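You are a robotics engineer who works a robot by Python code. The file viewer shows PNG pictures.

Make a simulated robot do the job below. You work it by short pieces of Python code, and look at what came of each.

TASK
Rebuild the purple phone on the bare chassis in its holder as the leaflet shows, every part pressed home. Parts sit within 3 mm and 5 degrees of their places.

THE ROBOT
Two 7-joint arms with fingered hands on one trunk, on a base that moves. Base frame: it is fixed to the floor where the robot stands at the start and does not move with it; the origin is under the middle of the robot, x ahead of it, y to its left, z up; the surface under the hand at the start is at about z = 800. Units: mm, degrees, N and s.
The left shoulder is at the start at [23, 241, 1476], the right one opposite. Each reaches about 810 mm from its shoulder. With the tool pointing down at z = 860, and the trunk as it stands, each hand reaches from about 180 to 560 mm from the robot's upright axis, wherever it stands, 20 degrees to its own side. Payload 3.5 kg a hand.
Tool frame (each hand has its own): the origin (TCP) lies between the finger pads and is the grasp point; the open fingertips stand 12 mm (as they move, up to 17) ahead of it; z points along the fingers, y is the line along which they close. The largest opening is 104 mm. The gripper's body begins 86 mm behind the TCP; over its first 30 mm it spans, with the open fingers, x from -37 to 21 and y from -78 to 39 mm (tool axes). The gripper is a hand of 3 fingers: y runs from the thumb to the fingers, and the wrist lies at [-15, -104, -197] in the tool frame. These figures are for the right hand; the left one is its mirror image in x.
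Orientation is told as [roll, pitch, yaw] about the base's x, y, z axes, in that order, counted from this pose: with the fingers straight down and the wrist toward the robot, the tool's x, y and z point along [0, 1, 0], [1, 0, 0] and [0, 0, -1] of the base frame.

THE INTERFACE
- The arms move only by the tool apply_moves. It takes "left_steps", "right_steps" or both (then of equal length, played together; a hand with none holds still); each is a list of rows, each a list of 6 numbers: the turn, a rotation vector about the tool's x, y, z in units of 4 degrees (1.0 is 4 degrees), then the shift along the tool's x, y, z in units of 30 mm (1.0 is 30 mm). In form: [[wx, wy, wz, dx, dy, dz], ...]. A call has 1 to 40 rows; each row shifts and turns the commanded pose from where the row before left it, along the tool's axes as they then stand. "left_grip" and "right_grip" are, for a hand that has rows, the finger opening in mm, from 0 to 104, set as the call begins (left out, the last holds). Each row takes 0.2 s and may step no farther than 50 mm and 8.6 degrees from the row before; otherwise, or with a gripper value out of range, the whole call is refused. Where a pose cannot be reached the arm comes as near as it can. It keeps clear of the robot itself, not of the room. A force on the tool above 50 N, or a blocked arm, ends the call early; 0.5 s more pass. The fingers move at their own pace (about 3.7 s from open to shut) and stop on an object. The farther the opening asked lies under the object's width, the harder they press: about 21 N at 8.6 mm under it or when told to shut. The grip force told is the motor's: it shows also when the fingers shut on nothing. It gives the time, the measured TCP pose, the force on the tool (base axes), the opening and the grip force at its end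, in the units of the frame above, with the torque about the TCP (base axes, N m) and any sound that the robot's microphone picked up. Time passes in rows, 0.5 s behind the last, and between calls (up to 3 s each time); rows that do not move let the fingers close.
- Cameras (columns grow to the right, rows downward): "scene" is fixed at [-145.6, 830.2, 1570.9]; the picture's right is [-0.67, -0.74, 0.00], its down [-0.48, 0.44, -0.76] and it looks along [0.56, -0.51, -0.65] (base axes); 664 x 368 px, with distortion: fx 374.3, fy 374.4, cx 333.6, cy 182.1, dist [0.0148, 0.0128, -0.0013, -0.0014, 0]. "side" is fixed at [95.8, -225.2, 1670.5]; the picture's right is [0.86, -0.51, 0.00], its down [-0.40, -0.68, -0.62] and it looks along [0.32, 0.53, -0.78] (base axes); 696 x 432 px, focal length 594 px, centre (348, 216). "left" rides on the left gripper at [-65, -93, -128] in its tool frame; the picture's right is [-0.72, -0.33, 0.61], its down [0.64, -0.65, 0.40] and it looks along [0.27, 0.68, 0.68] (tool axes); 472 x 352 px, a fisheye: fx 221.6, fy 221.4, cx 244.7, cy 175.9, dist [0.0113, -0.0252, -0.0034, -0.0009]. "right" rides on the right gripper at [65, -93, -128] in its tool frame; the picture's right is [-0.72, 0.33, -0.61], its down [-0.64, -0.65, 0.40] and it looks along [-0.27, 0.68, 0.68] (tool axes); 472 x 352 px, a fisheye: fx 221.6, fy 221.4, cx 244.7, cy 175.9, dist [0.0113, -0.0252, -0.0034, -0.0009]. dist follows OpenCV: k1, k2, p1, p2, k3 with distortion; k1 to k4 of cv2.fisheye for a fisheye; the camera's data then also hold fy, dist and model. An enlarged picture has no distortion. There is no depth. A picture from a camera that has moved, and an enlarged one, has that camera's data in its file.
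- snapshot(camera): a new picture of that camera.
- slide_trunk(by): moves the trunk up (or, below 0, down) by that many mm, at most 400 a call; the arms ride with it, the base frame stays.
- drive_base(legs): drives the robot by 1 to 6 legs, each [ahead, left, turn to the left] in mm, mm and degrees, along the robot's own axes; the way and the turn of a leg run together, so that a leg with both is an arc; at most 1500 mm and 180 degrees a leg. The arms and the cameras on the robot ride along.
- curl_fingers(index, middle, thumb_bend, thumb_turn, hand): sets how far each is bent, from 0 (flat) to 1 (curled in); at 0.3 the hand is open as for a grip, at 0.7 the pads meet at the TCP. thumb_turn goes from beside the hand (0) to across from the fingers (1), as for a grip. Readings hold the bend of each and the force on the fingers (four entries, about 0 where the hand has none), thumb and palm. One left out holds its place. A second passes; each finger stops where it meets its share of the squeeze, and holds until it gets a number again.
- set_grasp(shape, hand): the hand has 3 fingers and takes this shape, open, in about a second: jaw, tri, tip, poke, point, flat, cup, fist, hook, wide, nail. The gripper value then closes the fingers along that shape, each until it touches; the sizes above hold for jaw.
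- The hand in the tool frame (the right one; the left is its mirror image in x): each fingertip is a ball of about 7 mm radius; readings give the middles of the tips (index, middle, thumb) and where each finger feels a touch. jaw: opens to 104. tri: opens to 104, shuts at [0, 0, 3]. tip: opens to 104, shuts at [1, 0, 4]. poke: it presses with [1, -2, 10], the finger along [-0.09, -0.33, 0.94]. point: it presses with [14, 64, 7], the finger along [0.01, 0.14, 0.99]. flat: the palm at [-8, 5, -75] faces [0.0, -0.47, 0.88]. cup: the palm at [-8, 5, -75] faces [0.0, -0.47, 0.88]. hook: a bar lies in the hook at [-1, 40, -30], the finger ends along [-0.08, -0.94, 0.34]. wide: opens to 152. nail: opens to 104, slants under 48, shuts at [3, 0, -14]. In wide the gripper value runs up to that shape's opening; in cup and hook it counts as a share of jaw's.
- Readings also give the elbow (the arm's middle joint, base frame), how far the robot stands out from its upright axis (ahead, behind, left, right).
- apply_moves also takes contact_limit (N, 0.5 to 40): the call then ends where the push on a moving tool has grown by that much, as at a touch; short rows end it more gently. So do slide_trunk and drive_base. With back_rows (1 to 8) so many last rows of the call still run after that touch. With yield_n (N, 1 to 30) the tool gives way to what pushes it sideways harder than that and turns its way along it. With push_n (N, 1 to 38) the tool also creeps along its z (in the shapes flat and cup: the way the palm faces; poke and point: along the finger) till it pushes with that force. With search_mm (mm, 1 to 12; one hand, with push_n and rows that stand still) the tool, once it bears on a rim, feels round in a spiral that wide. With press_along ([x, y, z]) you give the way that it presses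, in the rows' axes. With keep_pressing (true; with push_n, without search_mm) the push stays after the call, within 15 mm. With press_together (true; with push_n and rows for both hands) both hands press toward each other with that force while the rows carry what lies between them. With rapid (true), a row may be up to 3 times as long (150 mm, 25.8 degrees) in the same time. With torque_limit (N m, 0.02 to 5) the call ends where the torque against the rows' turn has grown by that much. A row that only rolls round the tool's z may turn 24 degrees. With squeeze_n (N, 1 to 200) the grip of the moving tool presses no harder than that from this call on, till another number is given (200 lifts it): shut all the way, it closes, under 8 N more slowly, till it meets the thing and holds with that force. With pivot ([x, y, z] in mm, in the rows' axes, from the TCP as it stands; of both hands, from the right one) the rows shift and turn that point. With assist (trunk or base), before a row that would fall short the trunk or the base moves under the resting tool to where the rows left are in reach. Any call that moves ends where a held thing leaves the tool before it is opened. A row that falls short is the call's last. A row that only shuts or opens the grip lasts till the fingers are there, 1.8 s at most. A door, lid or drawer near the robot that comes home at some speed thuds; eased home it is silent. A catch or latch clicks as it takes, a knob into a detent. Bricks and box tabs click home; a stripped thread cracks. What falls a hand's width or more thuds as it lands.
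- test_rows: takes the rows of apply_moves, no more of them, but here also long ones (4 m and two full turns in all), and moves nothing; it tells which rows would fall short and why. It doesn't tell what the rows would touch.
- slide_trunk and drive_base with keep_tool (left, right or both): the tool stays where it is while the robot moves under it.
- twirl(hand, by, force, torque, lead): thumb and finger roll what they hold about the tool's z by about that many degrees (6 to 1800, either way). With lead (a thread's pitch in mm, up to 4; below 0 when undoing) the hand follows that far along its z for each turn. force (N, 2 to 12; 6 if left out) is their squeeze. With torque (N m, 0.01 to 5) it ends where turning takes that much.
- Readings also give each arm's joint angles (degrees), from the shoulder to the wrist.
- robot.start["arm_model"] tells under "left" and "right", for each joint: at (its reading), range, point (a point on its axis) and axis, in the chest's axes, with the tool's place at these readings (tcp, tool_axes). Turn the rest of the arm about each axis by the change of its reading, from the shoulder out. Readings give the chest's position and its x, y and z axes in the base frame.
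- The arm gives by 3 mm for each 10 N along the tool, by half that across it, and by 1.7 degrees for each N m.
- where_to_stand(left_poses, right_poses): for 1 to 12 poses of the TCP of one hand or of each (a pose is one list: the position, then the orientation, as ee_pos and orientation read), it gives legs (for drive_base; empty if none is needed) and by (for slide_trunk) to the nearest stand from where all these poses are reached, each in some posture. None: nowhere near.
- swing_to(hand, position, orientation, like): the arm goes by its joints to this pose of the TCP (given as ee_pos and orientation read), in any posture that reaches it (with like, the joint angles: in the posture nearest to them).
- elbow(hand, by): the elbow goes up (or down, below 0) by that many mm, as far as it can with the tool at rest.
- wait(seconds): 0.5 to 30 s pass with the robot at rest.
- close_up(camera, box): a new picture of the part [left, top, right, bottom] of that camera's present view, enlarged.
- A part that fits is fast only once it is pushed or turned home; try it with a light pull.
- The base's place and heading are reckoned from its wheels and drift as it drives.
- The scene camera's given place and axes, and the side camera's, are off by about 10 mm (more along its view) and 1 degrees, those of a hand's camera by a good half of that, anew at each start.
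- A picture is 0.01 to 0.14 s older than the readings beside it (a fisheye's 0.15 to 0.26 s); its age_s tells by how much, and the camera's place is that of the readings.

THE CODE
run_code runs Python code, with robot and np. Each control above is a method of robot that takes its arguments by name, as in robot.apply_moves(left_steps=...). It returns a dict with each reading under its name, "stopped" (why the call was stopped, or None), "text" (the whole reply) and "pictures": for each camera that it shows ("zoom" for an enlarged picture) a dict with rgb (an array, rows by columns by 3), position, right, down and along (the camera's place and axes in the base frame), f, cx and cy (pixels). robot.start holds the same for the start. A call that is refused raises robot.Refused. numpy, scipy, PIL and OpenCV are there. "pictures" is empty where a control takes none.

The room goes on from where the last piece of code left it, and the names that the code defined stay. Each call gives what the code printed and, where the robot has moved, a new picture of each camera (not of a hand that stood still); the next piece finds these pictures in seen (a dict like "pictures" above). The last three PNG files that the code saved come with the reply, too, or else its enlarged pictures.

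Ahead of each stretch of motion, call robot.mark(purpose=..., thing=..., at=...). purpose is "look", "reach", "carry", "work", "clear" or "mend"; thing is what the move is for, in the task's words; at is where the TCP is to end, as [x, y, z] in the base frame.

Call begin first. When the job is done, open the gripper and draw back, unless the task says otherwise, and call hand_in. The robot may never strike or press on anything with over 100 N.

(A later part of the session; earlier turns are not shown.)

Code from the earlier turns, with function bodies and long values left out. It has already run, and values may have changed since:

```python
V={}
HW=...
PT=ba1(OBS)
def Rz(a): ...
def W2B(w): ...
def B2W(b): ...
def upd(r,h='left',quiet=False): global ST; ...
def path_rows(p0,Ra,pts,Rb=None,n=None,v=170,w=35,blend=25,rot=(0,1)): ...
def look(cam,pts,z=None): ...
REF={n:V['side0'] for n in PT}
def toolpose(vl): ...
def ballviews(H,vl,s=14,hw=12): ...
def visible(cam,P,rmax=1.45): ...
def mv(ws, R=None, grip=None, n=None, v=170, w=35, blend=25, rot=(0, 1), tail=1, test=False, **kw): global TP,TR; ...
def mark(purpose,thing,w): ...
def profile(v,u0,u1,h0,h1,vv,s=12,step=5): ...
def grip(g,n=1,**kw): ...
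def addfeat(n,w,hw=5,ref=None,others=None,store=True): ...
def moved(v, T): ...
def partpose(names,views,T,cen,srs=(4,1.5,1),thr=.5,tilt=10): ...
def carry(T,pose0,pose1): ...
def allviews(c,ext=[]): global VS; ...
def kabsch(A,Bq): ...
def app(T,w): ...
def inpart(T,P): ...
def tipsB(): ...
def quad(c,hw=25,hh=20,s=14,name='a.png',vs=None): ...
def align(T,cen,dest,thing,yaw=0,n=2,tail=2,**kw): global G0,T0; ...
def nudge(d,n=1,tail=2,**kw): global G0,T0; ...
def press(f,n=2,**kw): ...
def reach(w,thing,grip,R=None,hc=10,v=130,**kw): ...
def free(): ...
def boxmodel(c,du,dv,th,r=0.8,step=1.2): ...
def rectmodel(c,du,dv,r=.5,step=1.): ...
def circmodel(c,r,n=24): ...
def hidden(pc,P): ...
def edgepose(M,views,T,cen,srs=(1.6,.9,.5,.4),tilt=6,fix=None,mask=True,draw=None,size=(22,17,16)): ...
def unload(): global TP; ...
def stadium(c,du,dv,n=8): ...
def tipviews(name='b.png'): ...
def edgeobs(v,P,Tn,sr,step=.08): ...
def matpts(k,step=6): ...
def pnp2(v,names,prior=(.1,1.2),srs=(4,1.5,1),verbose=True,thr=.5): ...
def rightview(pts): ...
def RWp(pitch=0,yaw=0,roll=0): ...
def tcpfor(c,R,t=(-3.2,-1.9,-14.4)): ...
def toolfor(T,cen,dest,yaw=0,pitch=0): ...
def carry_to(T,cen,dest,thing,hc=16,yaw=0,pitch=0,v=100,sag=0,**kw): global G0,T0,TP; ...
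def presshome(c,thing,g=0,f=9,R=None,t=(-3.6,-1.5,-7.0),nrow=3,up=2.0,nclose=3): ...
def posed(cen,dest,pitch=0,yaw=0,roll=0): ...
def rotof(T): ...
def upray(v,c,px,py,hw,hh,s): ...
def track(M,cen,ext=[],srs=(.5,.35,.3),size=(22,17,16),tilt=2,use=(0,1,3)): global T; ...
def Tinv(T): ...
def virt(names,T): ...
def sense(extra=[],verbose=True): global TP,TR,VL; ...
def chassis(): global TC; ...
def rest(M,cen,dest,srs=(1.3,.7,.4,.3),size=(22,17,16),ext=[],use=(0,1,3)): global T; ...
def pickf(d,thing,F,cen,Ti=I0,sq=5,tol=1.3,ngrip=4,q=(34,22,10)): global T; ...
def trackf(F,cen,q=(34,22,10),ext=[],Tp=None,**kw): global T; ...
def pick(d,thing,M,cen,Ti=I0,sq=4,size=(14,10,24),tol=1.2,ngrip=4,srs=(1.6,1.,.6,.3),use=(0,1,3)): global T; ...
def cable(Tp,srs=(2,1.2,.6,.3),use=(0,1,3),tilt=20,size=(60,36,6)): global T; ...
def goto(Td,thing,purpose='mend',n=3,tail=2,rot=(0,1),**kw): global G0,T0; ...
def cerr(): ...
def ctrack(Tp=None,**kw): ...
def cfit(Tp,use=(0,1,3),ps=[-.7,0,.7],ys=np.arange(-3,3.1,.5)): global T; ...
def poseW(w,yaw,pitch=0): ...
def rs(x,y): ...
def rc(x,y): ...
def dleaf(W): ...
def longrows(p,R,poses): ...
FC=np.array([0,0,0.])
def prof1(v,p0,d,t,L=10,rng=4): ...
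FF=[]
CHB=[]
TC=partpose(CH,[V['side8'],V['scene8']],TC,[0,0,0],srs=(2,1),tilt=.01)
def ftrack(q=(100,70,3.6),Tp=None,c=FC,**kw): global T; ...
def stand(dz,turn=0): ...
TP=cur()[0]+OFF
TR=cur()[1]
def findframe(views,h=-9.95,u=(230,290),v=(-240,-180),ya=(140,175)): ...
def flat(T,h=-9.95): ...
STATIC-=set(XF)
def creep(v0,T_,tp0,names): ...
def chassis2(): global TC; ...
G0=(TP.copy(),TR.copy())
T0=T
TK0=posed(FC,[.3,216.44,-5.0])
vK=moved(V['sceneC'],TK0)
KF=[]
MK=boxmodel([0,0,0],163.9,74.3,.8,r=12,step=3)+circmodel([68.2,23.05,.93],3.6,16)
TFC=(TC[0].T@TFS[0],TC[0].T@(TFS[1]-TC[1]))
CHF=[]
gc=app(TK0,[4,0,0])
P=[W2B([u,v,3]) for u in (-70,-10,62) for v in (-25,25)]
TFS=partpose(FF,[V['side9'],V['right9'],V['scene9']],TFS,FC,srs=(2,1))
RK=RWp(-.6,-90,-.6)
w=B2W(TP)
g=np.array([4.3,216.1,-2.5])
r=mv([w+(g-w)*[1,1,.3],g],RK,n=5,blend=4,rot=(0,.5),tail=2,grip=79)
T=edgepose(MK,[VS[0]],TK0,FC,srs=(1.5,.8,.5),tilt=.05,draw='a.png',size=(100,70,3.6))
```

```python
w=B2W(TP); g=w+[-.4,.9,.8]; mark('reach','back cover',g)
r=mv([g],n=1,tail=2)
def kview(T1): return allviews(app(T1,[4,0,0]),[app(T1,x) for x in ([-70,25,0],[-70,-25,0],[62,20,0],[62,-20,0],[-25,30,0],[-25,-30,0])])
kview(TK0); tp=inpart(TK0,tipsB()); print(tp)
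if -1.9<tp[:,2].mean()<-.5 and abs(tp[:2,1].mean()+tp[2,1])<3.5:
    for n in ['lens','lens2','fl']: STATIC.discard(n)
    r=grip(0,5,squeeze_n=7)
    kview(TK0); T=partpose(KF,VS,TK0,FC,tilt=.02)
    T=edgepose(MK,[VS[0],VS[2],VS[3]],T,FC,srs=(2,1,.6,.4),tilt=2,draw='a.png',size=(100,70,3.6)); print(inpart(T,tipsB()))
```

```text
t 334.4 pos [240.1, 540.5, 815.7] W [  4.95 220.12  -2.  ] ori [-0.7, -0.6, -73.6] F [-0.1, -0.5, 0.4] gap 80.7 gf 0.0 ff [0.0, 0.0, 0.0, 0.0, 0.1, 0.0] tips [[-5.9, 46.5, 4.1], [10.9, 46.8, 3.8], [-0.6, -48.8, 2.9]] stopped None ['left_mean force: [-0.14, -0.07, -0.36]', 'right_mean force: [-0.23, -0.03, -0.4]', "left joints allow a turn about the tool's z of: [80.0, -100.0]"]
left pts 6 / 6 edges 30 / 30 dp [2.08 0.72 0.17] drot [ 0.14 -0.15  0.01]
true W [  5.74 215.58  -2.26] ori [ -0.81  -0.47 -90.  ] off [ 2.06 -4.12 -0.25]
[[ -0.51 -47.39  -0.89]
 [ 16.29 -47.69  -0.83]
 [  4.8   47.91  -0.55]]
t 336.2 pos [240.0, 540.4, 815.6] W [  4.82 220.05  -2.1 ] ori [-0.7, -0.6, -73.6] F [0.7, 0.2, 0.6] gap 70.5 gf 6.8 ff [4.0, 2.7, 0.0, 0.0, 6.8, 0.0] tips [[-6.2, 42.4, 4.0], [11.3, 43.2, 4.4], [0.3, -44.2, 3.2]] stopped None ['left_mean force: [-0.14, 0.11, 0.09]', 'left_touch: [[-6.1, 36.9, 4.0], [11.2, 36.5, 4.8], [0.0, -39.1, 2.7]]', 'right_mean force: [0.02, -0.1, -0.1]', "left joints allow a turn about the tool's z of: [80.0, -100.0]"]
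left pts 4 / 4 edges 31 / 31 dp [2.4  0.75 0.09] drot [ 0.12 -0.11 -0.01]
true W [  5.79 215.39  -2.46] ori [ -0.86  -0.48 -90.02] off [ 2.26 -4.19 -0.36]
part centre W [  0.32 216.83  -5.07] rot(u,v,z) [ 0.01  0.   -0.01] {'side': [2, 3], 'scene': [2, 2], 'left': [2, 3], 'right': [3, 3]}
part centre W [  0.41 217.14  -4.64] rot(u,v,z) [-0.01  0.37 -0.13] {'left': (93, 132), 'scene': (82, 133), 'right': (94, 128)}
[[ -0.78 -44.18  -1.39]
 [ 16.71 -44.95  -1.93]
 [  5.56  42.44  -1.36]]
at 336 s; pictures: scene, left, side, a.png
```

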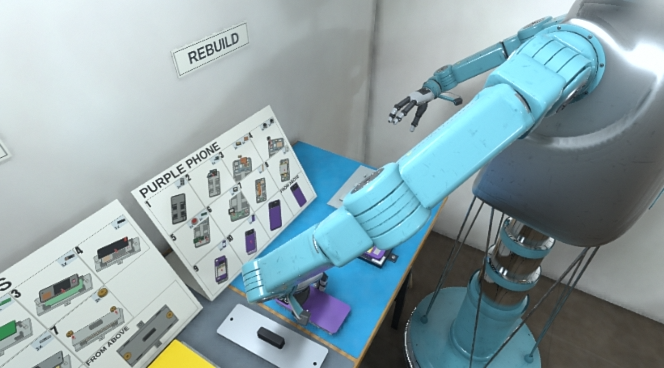

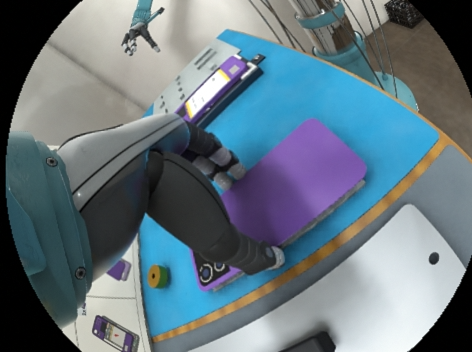

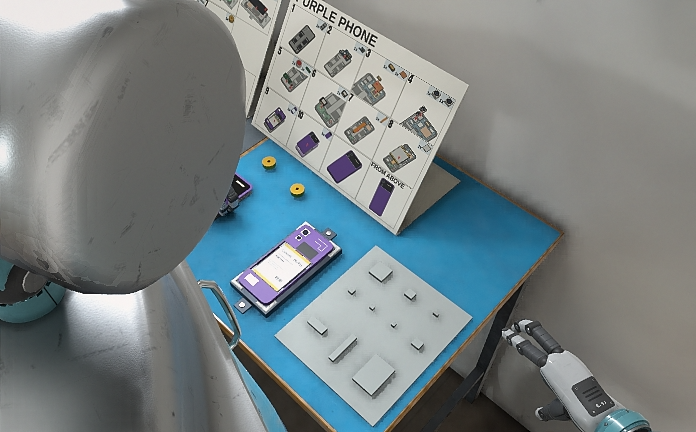

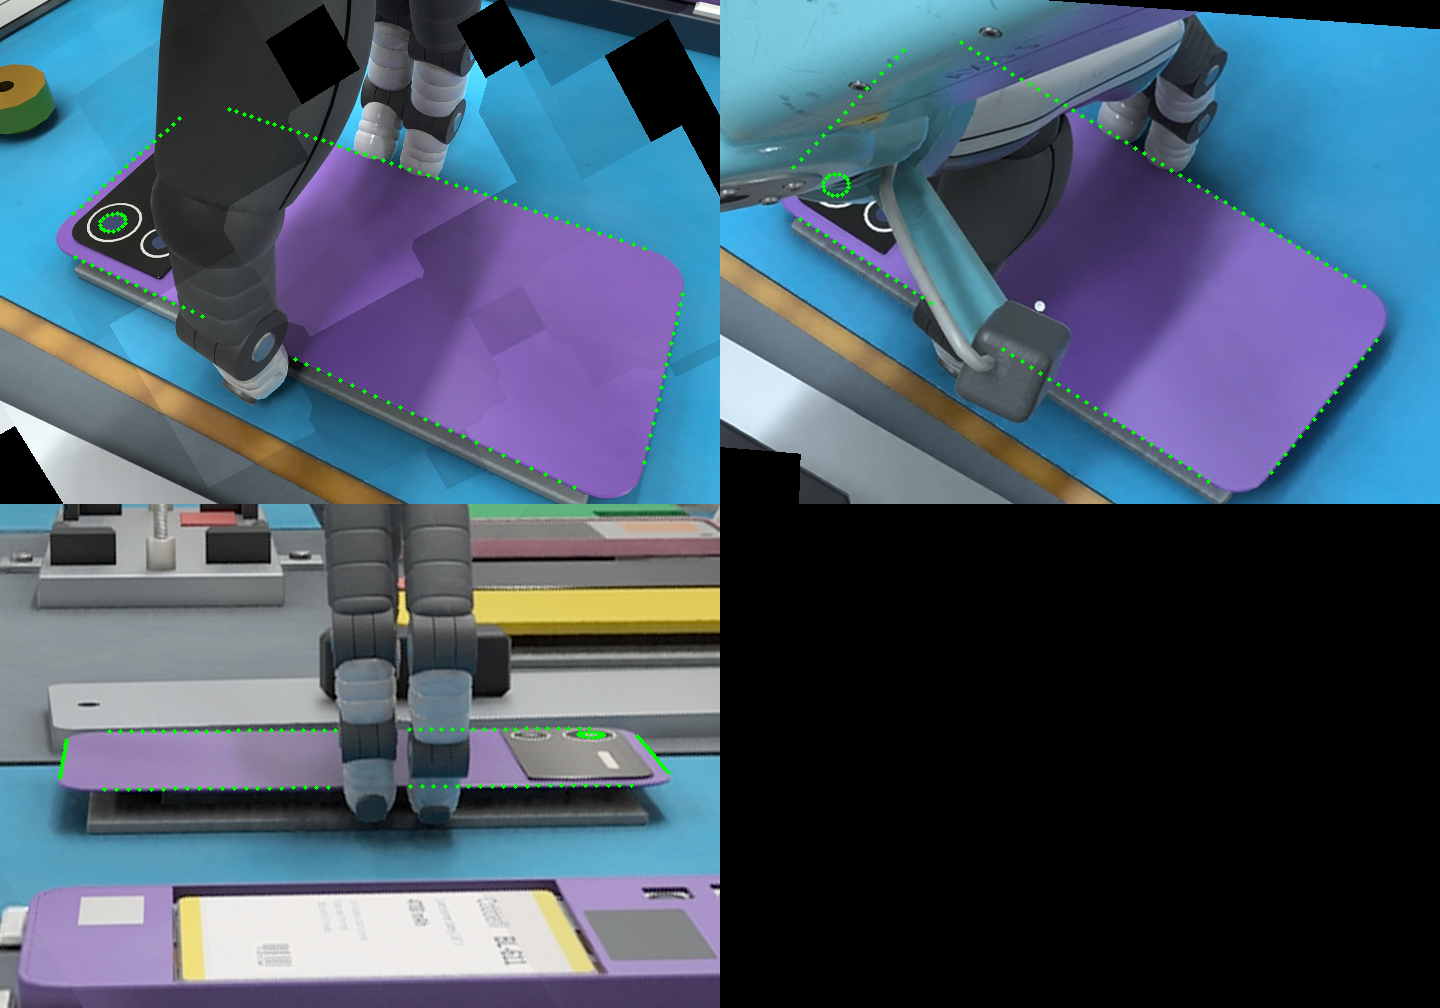

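```python
def ktrack(Tp=None,use=(0,1,2,3),srs=(2,1,.6,.4),fs=(4,1.5,1)):
    global T
    T1=Tp or carry(T0,G0,(TP,TR)); kview(T1); T1=Tp or carry(T0,G0,(TP,TR)); print('pred',app(T1,FC))
    T=partpose(KF,VS,T1,FC,tilt=.3,srs=fs)
    T=edgepose(MK,[VS[i] for i in use],T,FC,srs=srs,tilt=2,draw='a.png',size=(100,70,3.6)); print(inpart(T,tipsB())); print('ends',app(T,[82,0,0]),app(T,[-82,0,0])); return app(T,FC)
KL=['K0','K5']
for i,(u,vv,hw) in enumerate([(-79,34,7),(-79,-34,7),(79,34,6)]):
    n='KL%d'%i; PT[n]=W2B([u,vv,0]); HW[n]=hw; KL.append(n)
V0=VS[0]; V0.tp=(TP.copy(),TR.copy()); TV0=T
mark('carry','back cover',B2W(TP)+[0,0,7])
r=nudge([0,0,7],n=3,tail=3)
c=ktrack(use=(0,2,3)); _=creep(V0,TV0,V0.tp,KL)
```

```text
t 337.5 pos [239.5, 540.5, 822.0] W [  4.37 220.29   4.3 ] ori [-0.7, -0.6, -73.6] F [-1.0, -0.7, -1.1] gap 70.5 gf 7.1 ff [4.1, 2.7, 0.0, 0.1, 6.6, 0.0] tips [[-6.2, 42.4, 4.0], [11.3, 43.2, 4.4], [0.3, -44.2, 3.2]] stopped None ['left_mean force: [-0.26, 0.02, 0.02]', 'left_touch: [[-5.7, 36.4, 4.5], [10.5, 36.9, 4.0], [-0.4, -39.3, 3.7]]', 'right_mean force: [-0.08, 0.06, 0.28]', "left joints allow a turn about the tool's z of: [80.0, -100.0]"]
left pts 8 / 8 edges 23 / 23 dp [ 3.36  0.36 -1.16] drot [ 0.1  -0.12  0.05]
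true W [  5.65 216.09   4.16] ori [ -0.8   -0.55 -90.01] off [ 2.42 -3.66 -0.13]
pred [  0.27 217.84   1.98]
part centre W [  0.29 217.53   1.53] rot(u,v,z) [ 0.04  1.07 -0.07] {'side': [2, 3], 'scene': [2, 2], 'left': [2, 3], 'right': [3, 3]}
part centre W [  0.28 217.87   2.13] rot(u,v,z) [-0.08  1.46 -0.05] {'left': (92, 131), 'scene': (54, 133), 'right': (96, 128)}
[[ -0.82 -44.21  -1.56]
 [ 16.69 -45.    -1.75]
 [  5.62  42.4   -1.39]]
ends [ 82.26 217.8    0.04] [-81.69 217.95   4.22]
4 rot [ 0.09  1.19 -0.05] shift [-0.04  0.08  0.19] rms 0.012807419260734346 at pads [array([-0.07,  0.08,  0.25]), array([-0.07,  0.07, -0.1 ]), array([-0.01,  0.08,  0.25])]
at 338 s; pictures: scene, left, side, a.png
```

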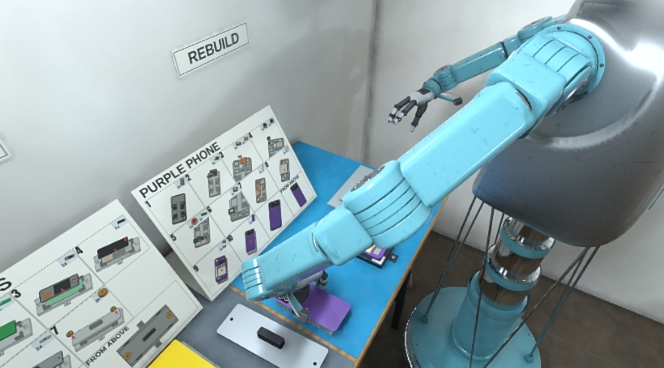

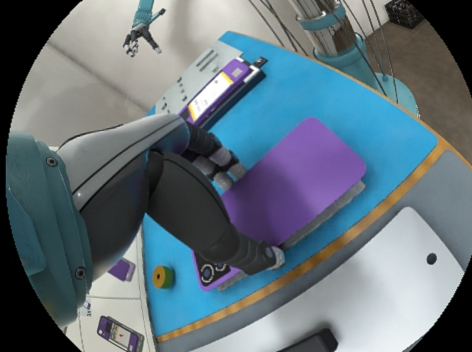

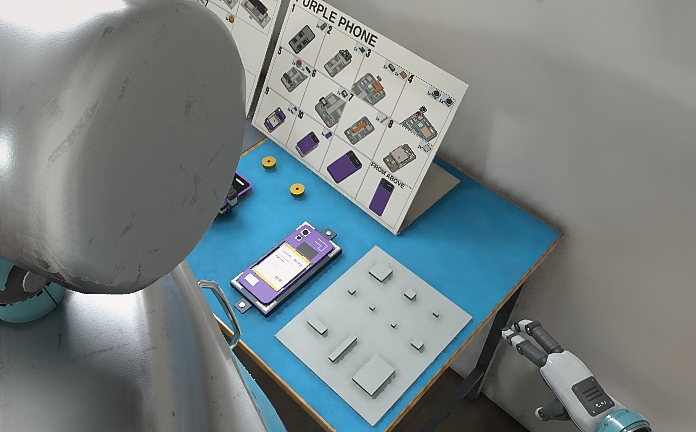

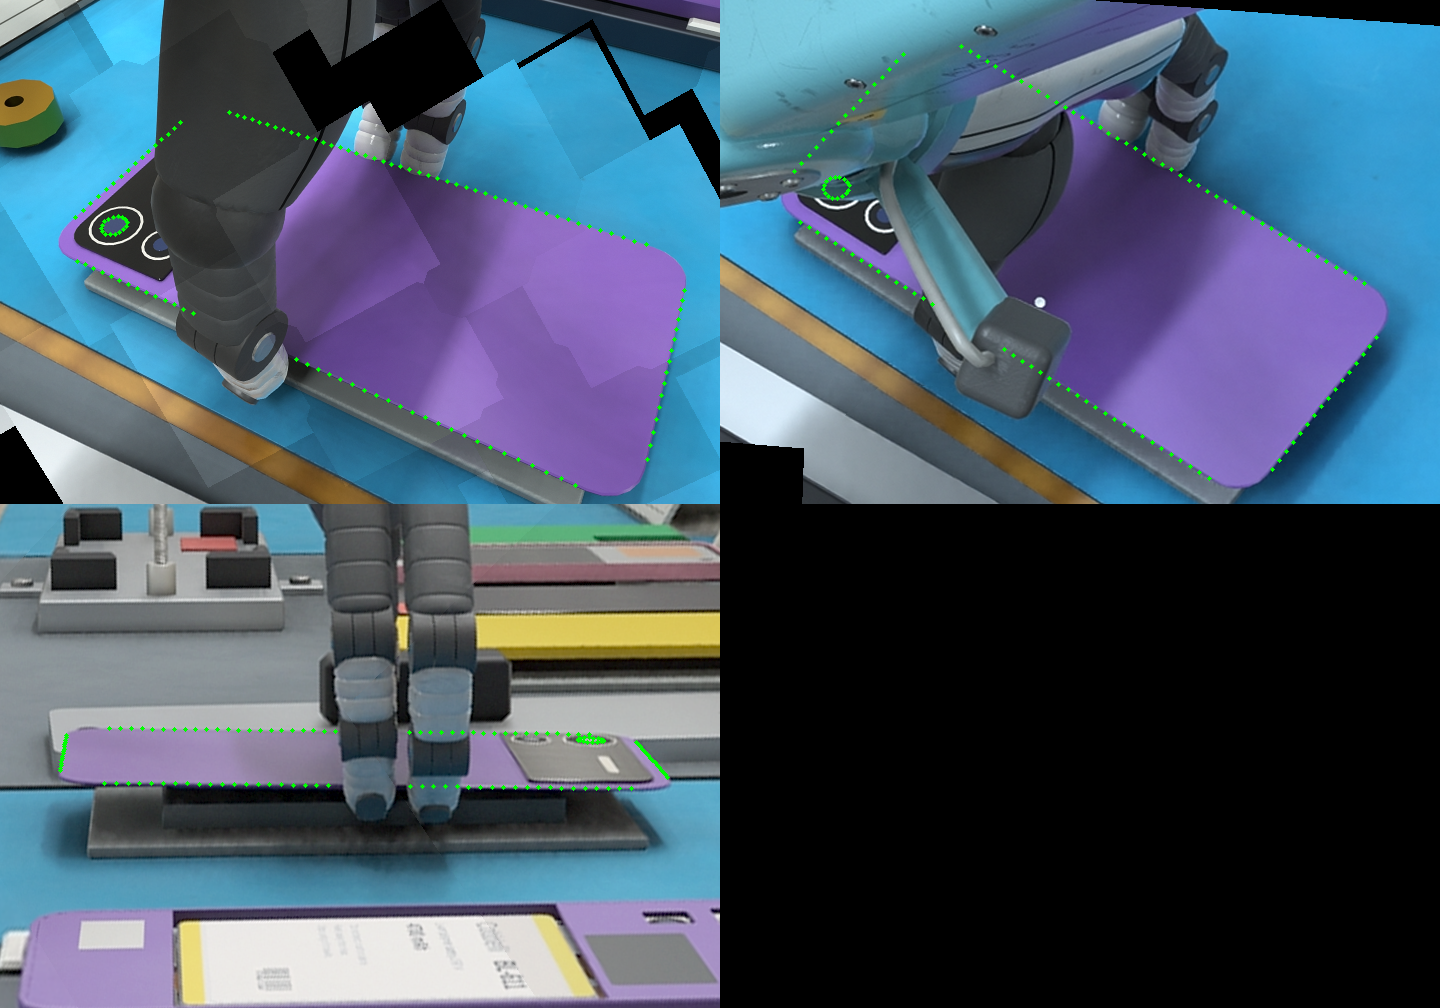

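```python
V0=VS[0]; V0.tp=(TP.copy(),TR.copy()); TV0=T
upd(robot.wait(seconds=.7)); _=creep(V0,TV0,V0.tp,KL)
```

```text
t 338.2 pos [239.6, 540.6, 822.1] W [  4.5  220.36   4.4 ] ori [-0.7, -0.6, -73.6] F [0.0, 0.4, 0.4] gap 70.5 gf 6.9 ff [4.0, 2.6, 0.1, 0.1, 6.7, 0.0] tips [[-6.2, 42.4, 4.0], [11.3, 43.2, 4.4], [0.3, -44.2, 3.2]] stopped None ['left_mean force: [0.15, 0.0, -0.32]', 'left_touch: [[-5.9, 36.3, 3.7], [11.1, 36.8, 4.9], [-0.2, -38.9, 2.7]]', 'right_mean force: [0.22, -0.06, 0.19]']
4 rot [-0.06 -0.08  0.03] shift [-0.02 -0.03 -0.02] rms 0.004634222873281596 at pads [array([-0.  , -0.04,  0.01]), array([-0.  , -0.03,  0.03]), array([-0.04, -0.03, -0.06])]
at 338 s; pictures: scene, side, 5516_zoom.png, 5517_zoom.png, 5518_zoom.png
```

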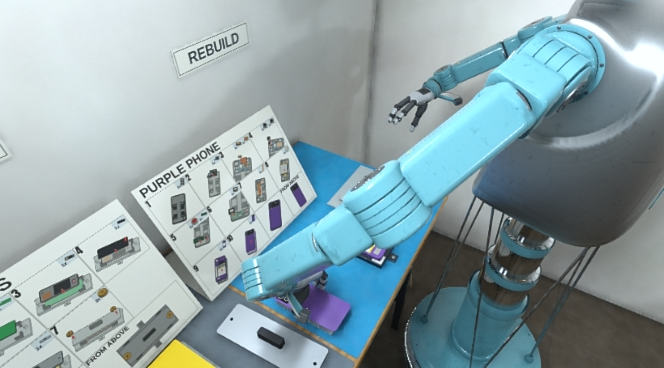

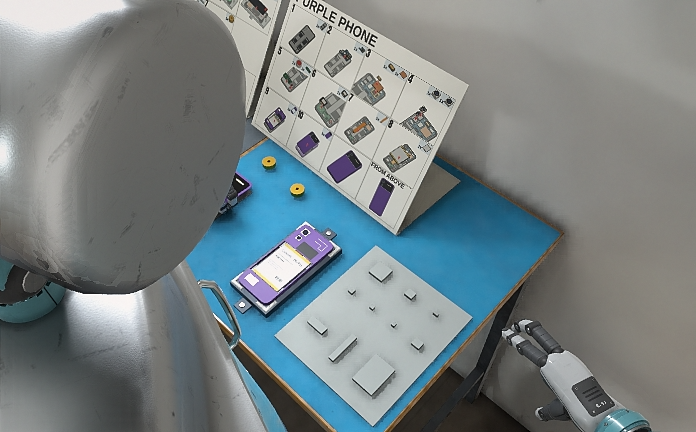

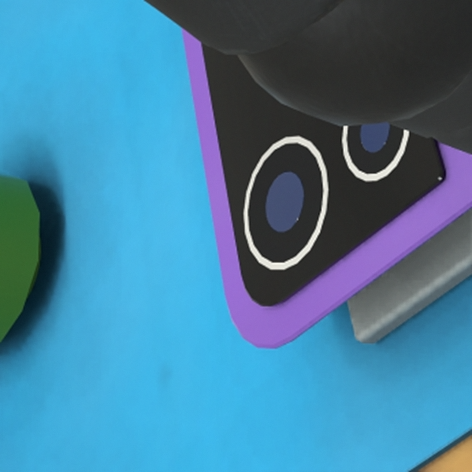

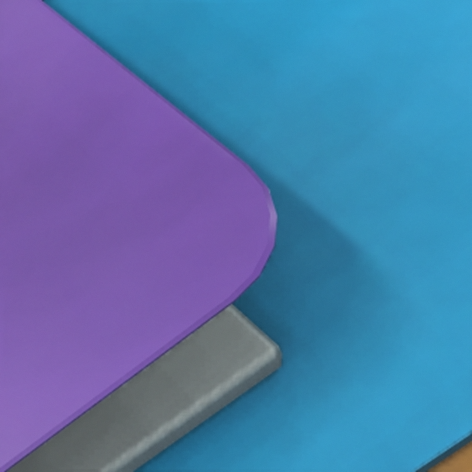

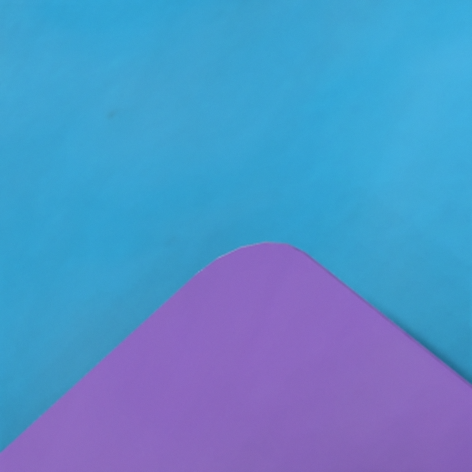

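```python
SK=app(TFS,FC); SK[2]=7.7; print(SK)
Td=posed(FC,np.r_[SK[:2],16.],0,0,0)
G0=(TP.copy(),TR.copy()); T0=T; dR=Td[0]@T[0].T; w1=B2W(dR@(TP-T[1])+Td[1]); w=B2W(TP)
mark('carry','back cover',w1)
r=mv([[w[0],w[1]-8,w1[2]+7],w1+[0,3,8],w1],dR@TR,v=130,blend=15,rot=(.05,.6),tail=2)
c=ktrack(); print(c-SK)
```

```text
[ 0.61 -0.04  7.7 ]
t 341.3 pos [301.3, 330.5, 837.2] W [ 3.51  1.39 19.5 ] ori [0.9, -0.6, -73.6] F [-0.2, 0.4, 0.0] gap 71.7 gf 7.4 ff [4.2, 2.6, 0.0, 0.0, 6.8, 0.1] tips [[-6.2, 42.4, 4.0], [11.3, 43.2, 4.4], [-1.1, -44.7, 2.7]] stopped None ['left_mean force: [0.1, 0.0, -0.4]', 'left_touch: [[-5.9, 37.8, 4.3], [10.1, 37.1, 3.7], [-0.4, -38.4, 2.8]]', 'right_mean force: [-0.54, 0.2, 0.03]', "left joints allow a turn about the tool's z of: [200.0, -20.0]"]
left pts 4 / 4 edges 46 / 46 dp [2.61 0.06 1.74] drot [ 0.27  0.02 -0.04]
true W [ 4.78 -2.64 18.28] ori [  0.78  -0.6  -90.06] off [ 2.37 -3.49 -1.22]
pred [-0.52 -0.86 16.1 ]
part centre W [-0.93 -1.1  15.27] rot(u,v,z) [-0.22 -0.01  0.29] {'side': [3, 3], 'scene': [3, 4], 'left': [1, 3], 'right': [4, 5]}
part centre W [-0.85 -1.07 15.2 ] rot(u,v,z) [-0.43 -0.16  0.17] {'left': (53, 132), 'side': (70, 131), 'scene': (58, 134), 'right': (115, 128)}
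[[ -0.69 -43.99  -0.9 ]
 [ 16.81 -44.86  -1.11]
 [  4.74  43.09   0.21]]
ends [81.15 -0.83 15.43] [-82.85  -1.32  14.97]
[-1.46 -1.04  7.5 ]
at 341 s; pictures: scene, left, side, a.png
```

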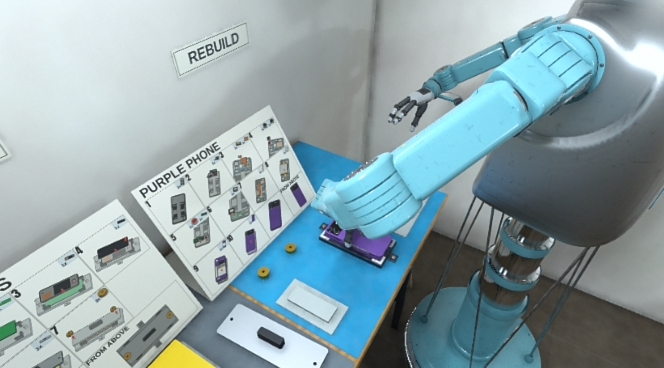

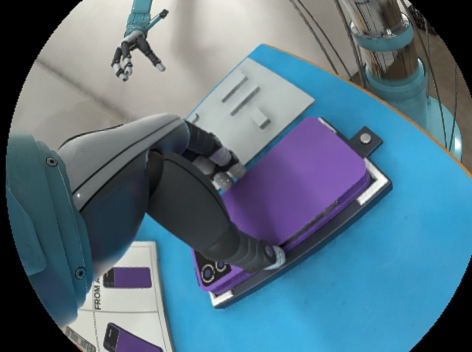

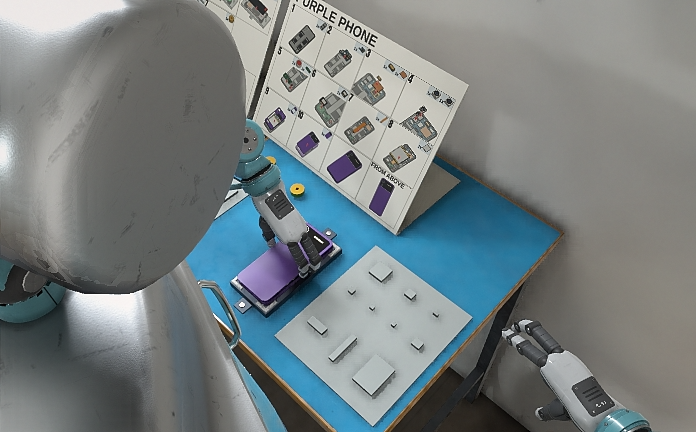

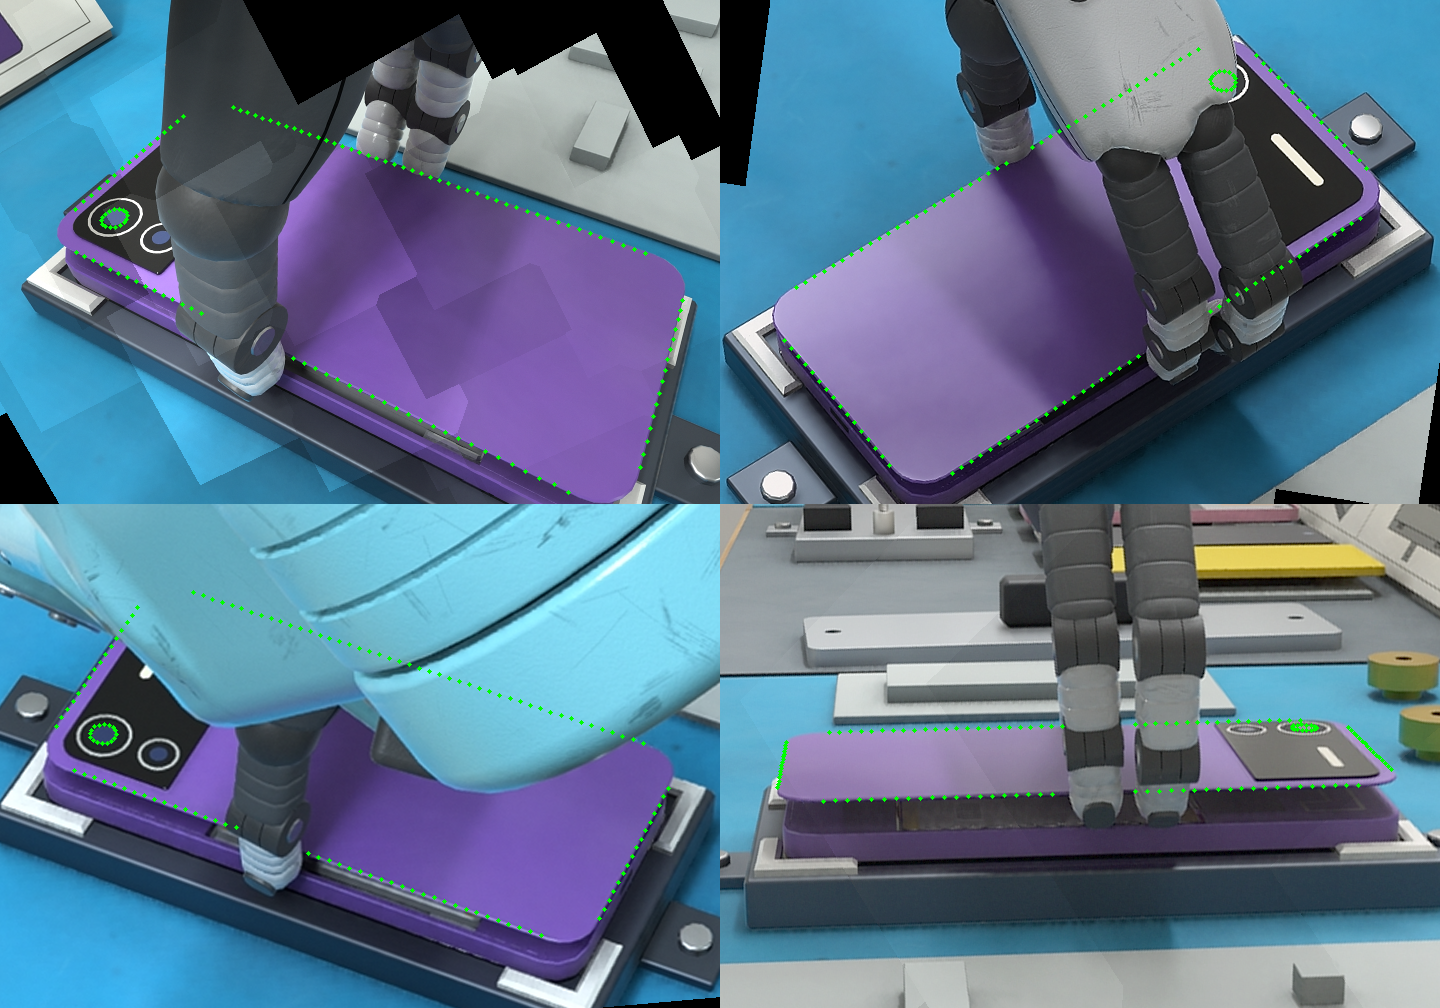

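```python
r=goto(posed(FC,np.r_[SK[:2],11.3]),'back cover','carry',n=2)
c=ktrack(); print(c-SK)
```

```text
t 342.2 pos [302.7, 331.4, 833.0] W [ 5.11  1.85 15.3 ] ori [0.6, -0.3, -73.7] F [-0.2, 1.1, -0.6] gap 71.1 gf 6.7 ff [4.2, 2.5, 0.0, 0.0, 6.8, 0.0] tips [[-6.2, 42.4, 4.0], [11.3, 43.2, 4.4], [-1.1, -44.7, 2.7]] stopped None ['left_mean force: [0.09, 0.14, 0.2]', 'left_touch: [[-6.5, 36.9, 3.3], [11.1, 36.8, 4.6], [0.0, -38.9, 3.6]]', 'right_mean force: [0.01, 0.0, -0.43]', "left joints allow a turn about the tool's z of: [190.0, -20.0]"]
left pts 4 / 4 edges 13 / 13 dp [ 2.36  0.12 -0.27] drot [ 0.09 -0.09  0.03]
true W [ 5.2  -1.35 15.15] ori [  0.57  -0.25 -90.  ] off [ 1.   -3.04 -0.15]
pred [-0.44  0.23 12.1 ]
part centre W [-0.43  0.16 12.18] rot(u,v,z) [0.21 0.01 0.28] {'side': [1, 3], 'scene': [2, 4], 'left': [1, 3], 'right': [7, 7]}
part centre W [-0.35  0.36 12.42] rot(u,v,z) [0.12 0.15 0.18] {'left': (55, 132), 'side': (70, 132), 'scene': (58, 133), 'right': (116, 128)}
[[ -0.75 -44.13  -1.06]
 [ 16.76 -44.99  -1.24]
 [  4.61  42.96  -0.26]]
ends [81.65  0.62 12.21] [-82.35   0.11  12.64]
[-0.96  0.4   4.72]
at 342 s; pictures: scene, side, a.png
```

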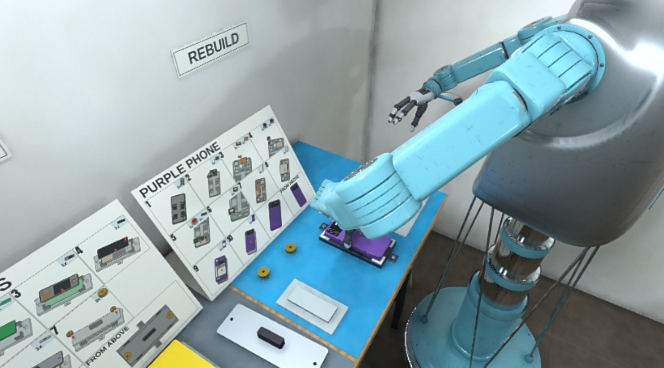

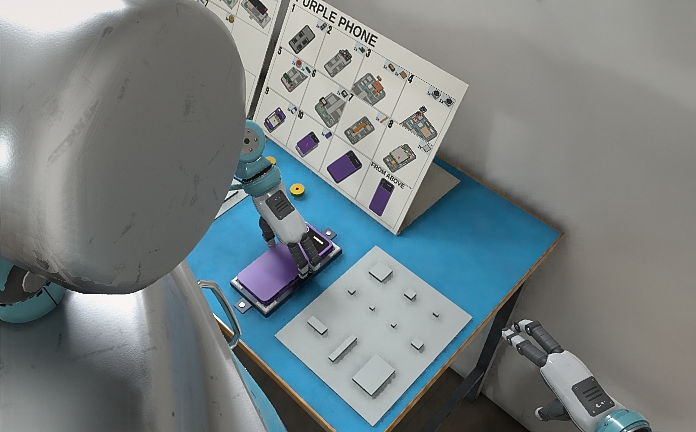

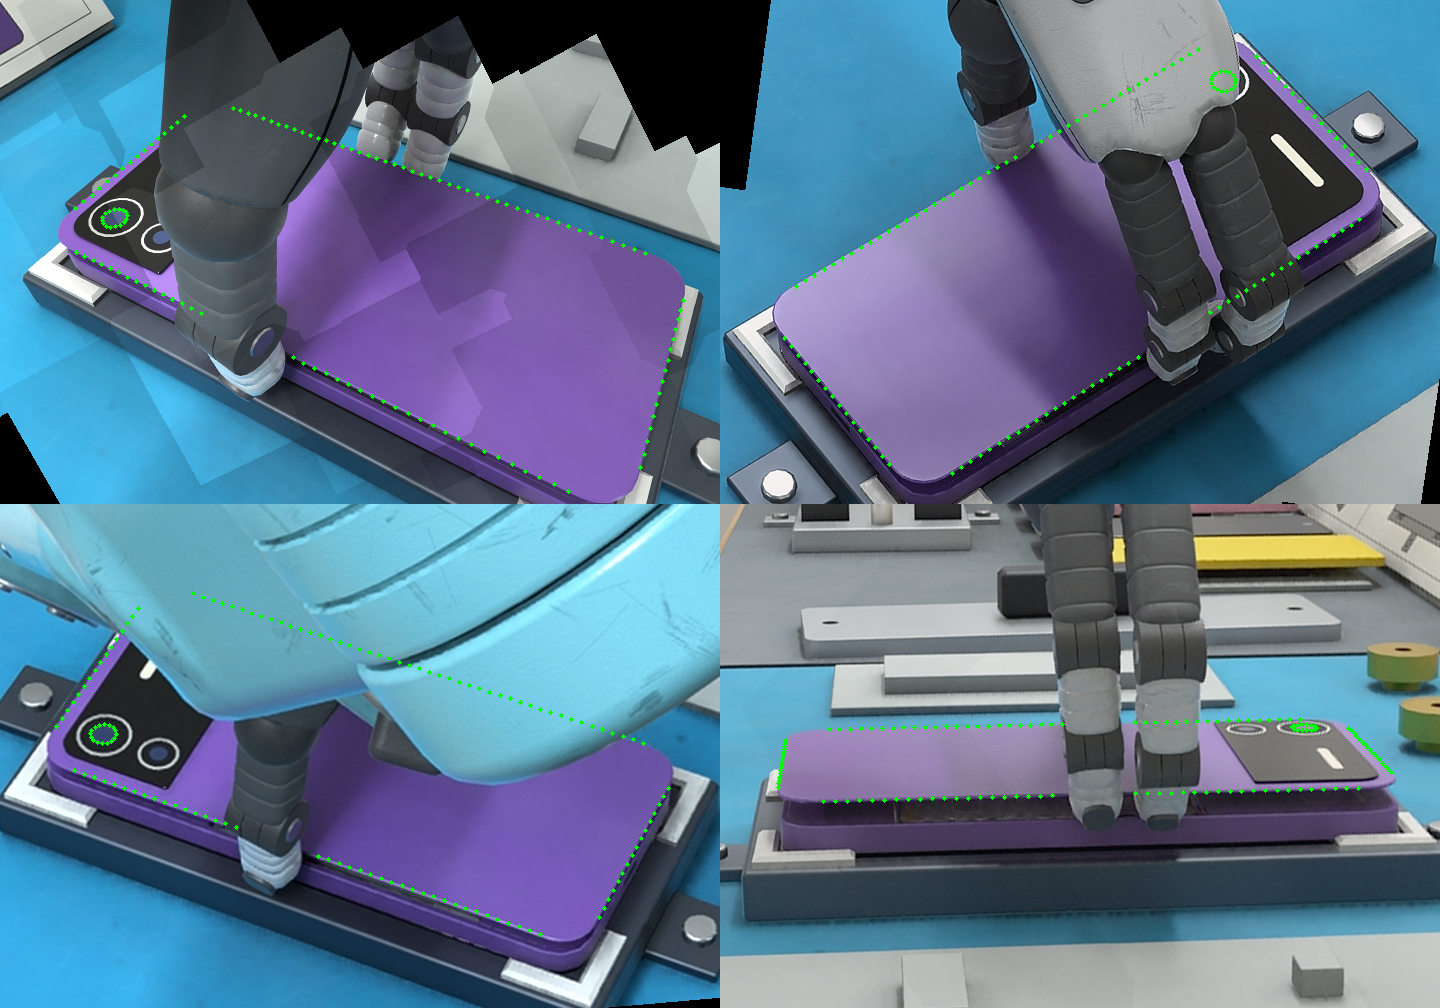

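```python
G0=(TP.copy(),TR.copy()); T0=T; w=B2W(TP)
mark('carry','back cover',w+[1,-.3,-4.4])
r=mv([w+[1.0,-.3,-.8],w+[1.0,-.3,-4.4]],Rz(-.15)@TR,n=4,blend=.5,rot=(0,.25),tail=2,contact_limit=4)
c=ktrack(srs=(1.2,.7,.4)); print(c-SK)
```

```text
t 343.8 pos [302.9, 331.9, 828.9] W [ 5.45  2.27 11.2 ] ori [0.6, -0.4, -73.6] F [-0.3, -0.6, 0.1] gap 71.3 gf 6.9 ff [4.5, 3.1, 0.0, 0.0, 6.7, 0.1] tips [[-6.2, 42.4, 4.0], [11.3, 43.2, 4.4], [0.0, -43.9, 3.0]] stopped None ['left_mean force: [-0.42, -0.62, 0.57]', 'left_touch: [[-5.9, 37.4, 4.4], [10.8, 36.6, 4.1], [-0.1, -38.5, 3.0]]', 'right_mean force: [0.06, -0.02, 0.07]', "left joints allow a turn about the tool's z of: [190.0, -20.0]"]
left pts 5 / 5 edges 13 / 13 dp [ 1.24  0.22 -0.02] drot [ 0.11 -0.16 -0.  ]
true W [ 6.56 -1.13 11.39] ori [  0.63  -0.38 -89.98] off [ 2.04 -2.94  0.19]
pred [1.01 0.57 8.66]
part centre W [0.9  0.22 8.62] rot(u,v,z) [ 0.16 -0.27  0.3 ] {'side': [2, 3], 'scene': [3, 4], 'left': [2, 3], 'right': [7, 7]}
part centre W [1.02 0.53 8.83] rot(u,v,z) [ 0.   -0.07  0.18] {'left': (56, 131), 'side': (41, 130), 'scene': (85, 133), 'right': (101, 128)}
[[ -0.74 -44.09  -1.23]
 [ 16.76 -44.94  -1.46]
 [  5.68  42.2   -0.74]]
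ends [83.02  0.78  8.94] [-80.98   0.28   8.73]
[0.41 0.57 1.13]
at 344 s; pictures: scene, left, side, a.png
```

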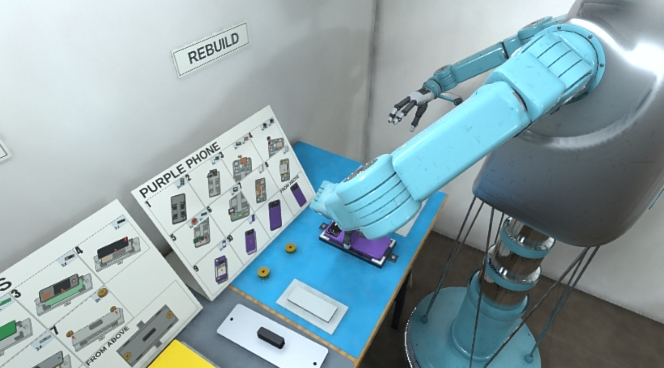

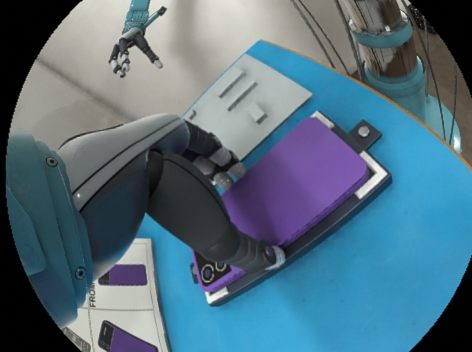

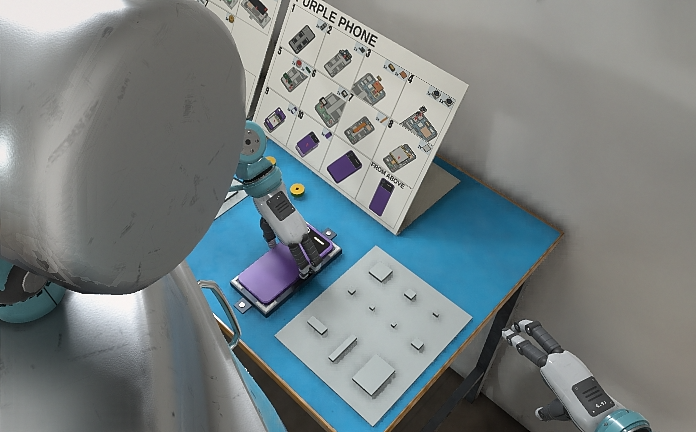

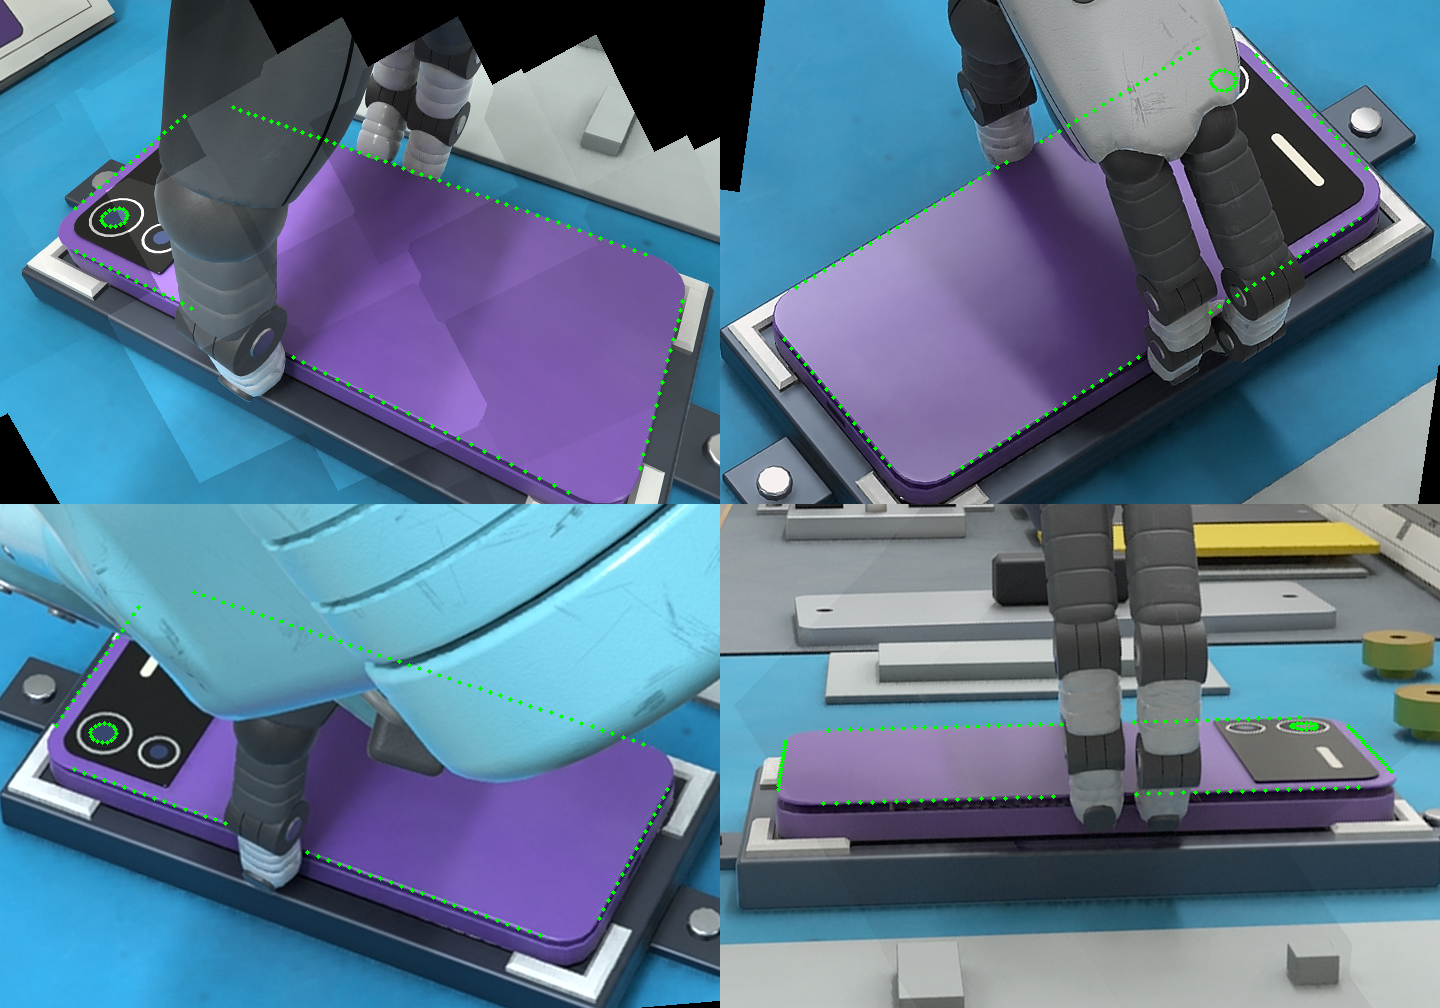

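```python
mark('carry','back cover',B2W(TP)-[0,0,1.2])
r=nudge([-.15,-.2,-1.3],n=2,tail=0)
r=grip(80,3)
c=ktrack(Tp=posed(FC,SK),srs=(1.0,.6,.4),fs=(3,1.5,1)); print(c-SK)
```

```text
t 344.7 pos [303.6, 331.8, 827.9] W [ 6.09  1.98 10.2 ] ori [0.5, -0.2, -73.9] F [0.9, 0.4, 2.2] gap 70.4 gf 7.2 ff [4.6, 3.0, 0.0, 0.0, 6.8, 0.0] tips [[-6.2, 42.4, 4.0], [11.3, 43.2, 4.4], [0.0, -43.9, 3.0]] stopped None ['left_touch: [[-6.3, 37.5, 3.6], [10.7, 37.4, 3.9], [0.2, -38.8, 3.2]]', "left joints allow a turn about the tool's z of: [190.0, -20.0]"]
t 346.2 pos [304.4, 330.5, 827.5] W [6.48 0.5  9.8 ] ori [0.5, -0.2, -73.9] F [-0.6, -0.6, 0.4] gap 77.8 gf 0.0 ff [0.0, 0.0, 0.1, 0.1, 0.0, 0.0] tips [[-5.8, 46.8, 3.8], [11.7, 46.6, 3.7], [0.0, -48.2, 2.8]] stopped None ['left_mean force: [0.12, -0.36, 0.42]', 'right_mean force: [-0.06, 0.14, -0.04]', "left joints allow a turn about the tool's z of: [190.0, -20.0]"]
left pts 5 / 5 edges 13 / 13 dp [ 2.38  0.12 -0.04] drot [ 0.21 -0.15  0.05]
true W [ 6.39 -1.3   9.38] ori [  0.54  -0.1  -90.27] off [ 0.42 -1.75 -0.42]
pred [ 0.61 -0.04  7.7 ]
part centre W [0.93 0.02 7.44] rot(u,v,z) [ 0.07 -0.28 -0.41] {'side': [3, 3], 'scene': [4, 4], 'left': [3, 3], 'right': [7, 7]}
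part centre W [1.04 0.38 7.93] rot(u,v,z) [-0.34  0.06 -0.51] {'left': (90, 134), 'side': (63, 137), 'scene': (89, 134), 'right': (96, 131)}
[[ -0.21 -48.45  -2.62]
 [ 17.28 -48.18  -2.34]
 [  5.19  46.57  -1.15]]
ends [83.04 -0.35  7.84] [-80.95   1.11   8.02]
[0.44 0.42 0.23]
at 346 s; pictures: scene, left, side, a.png
```

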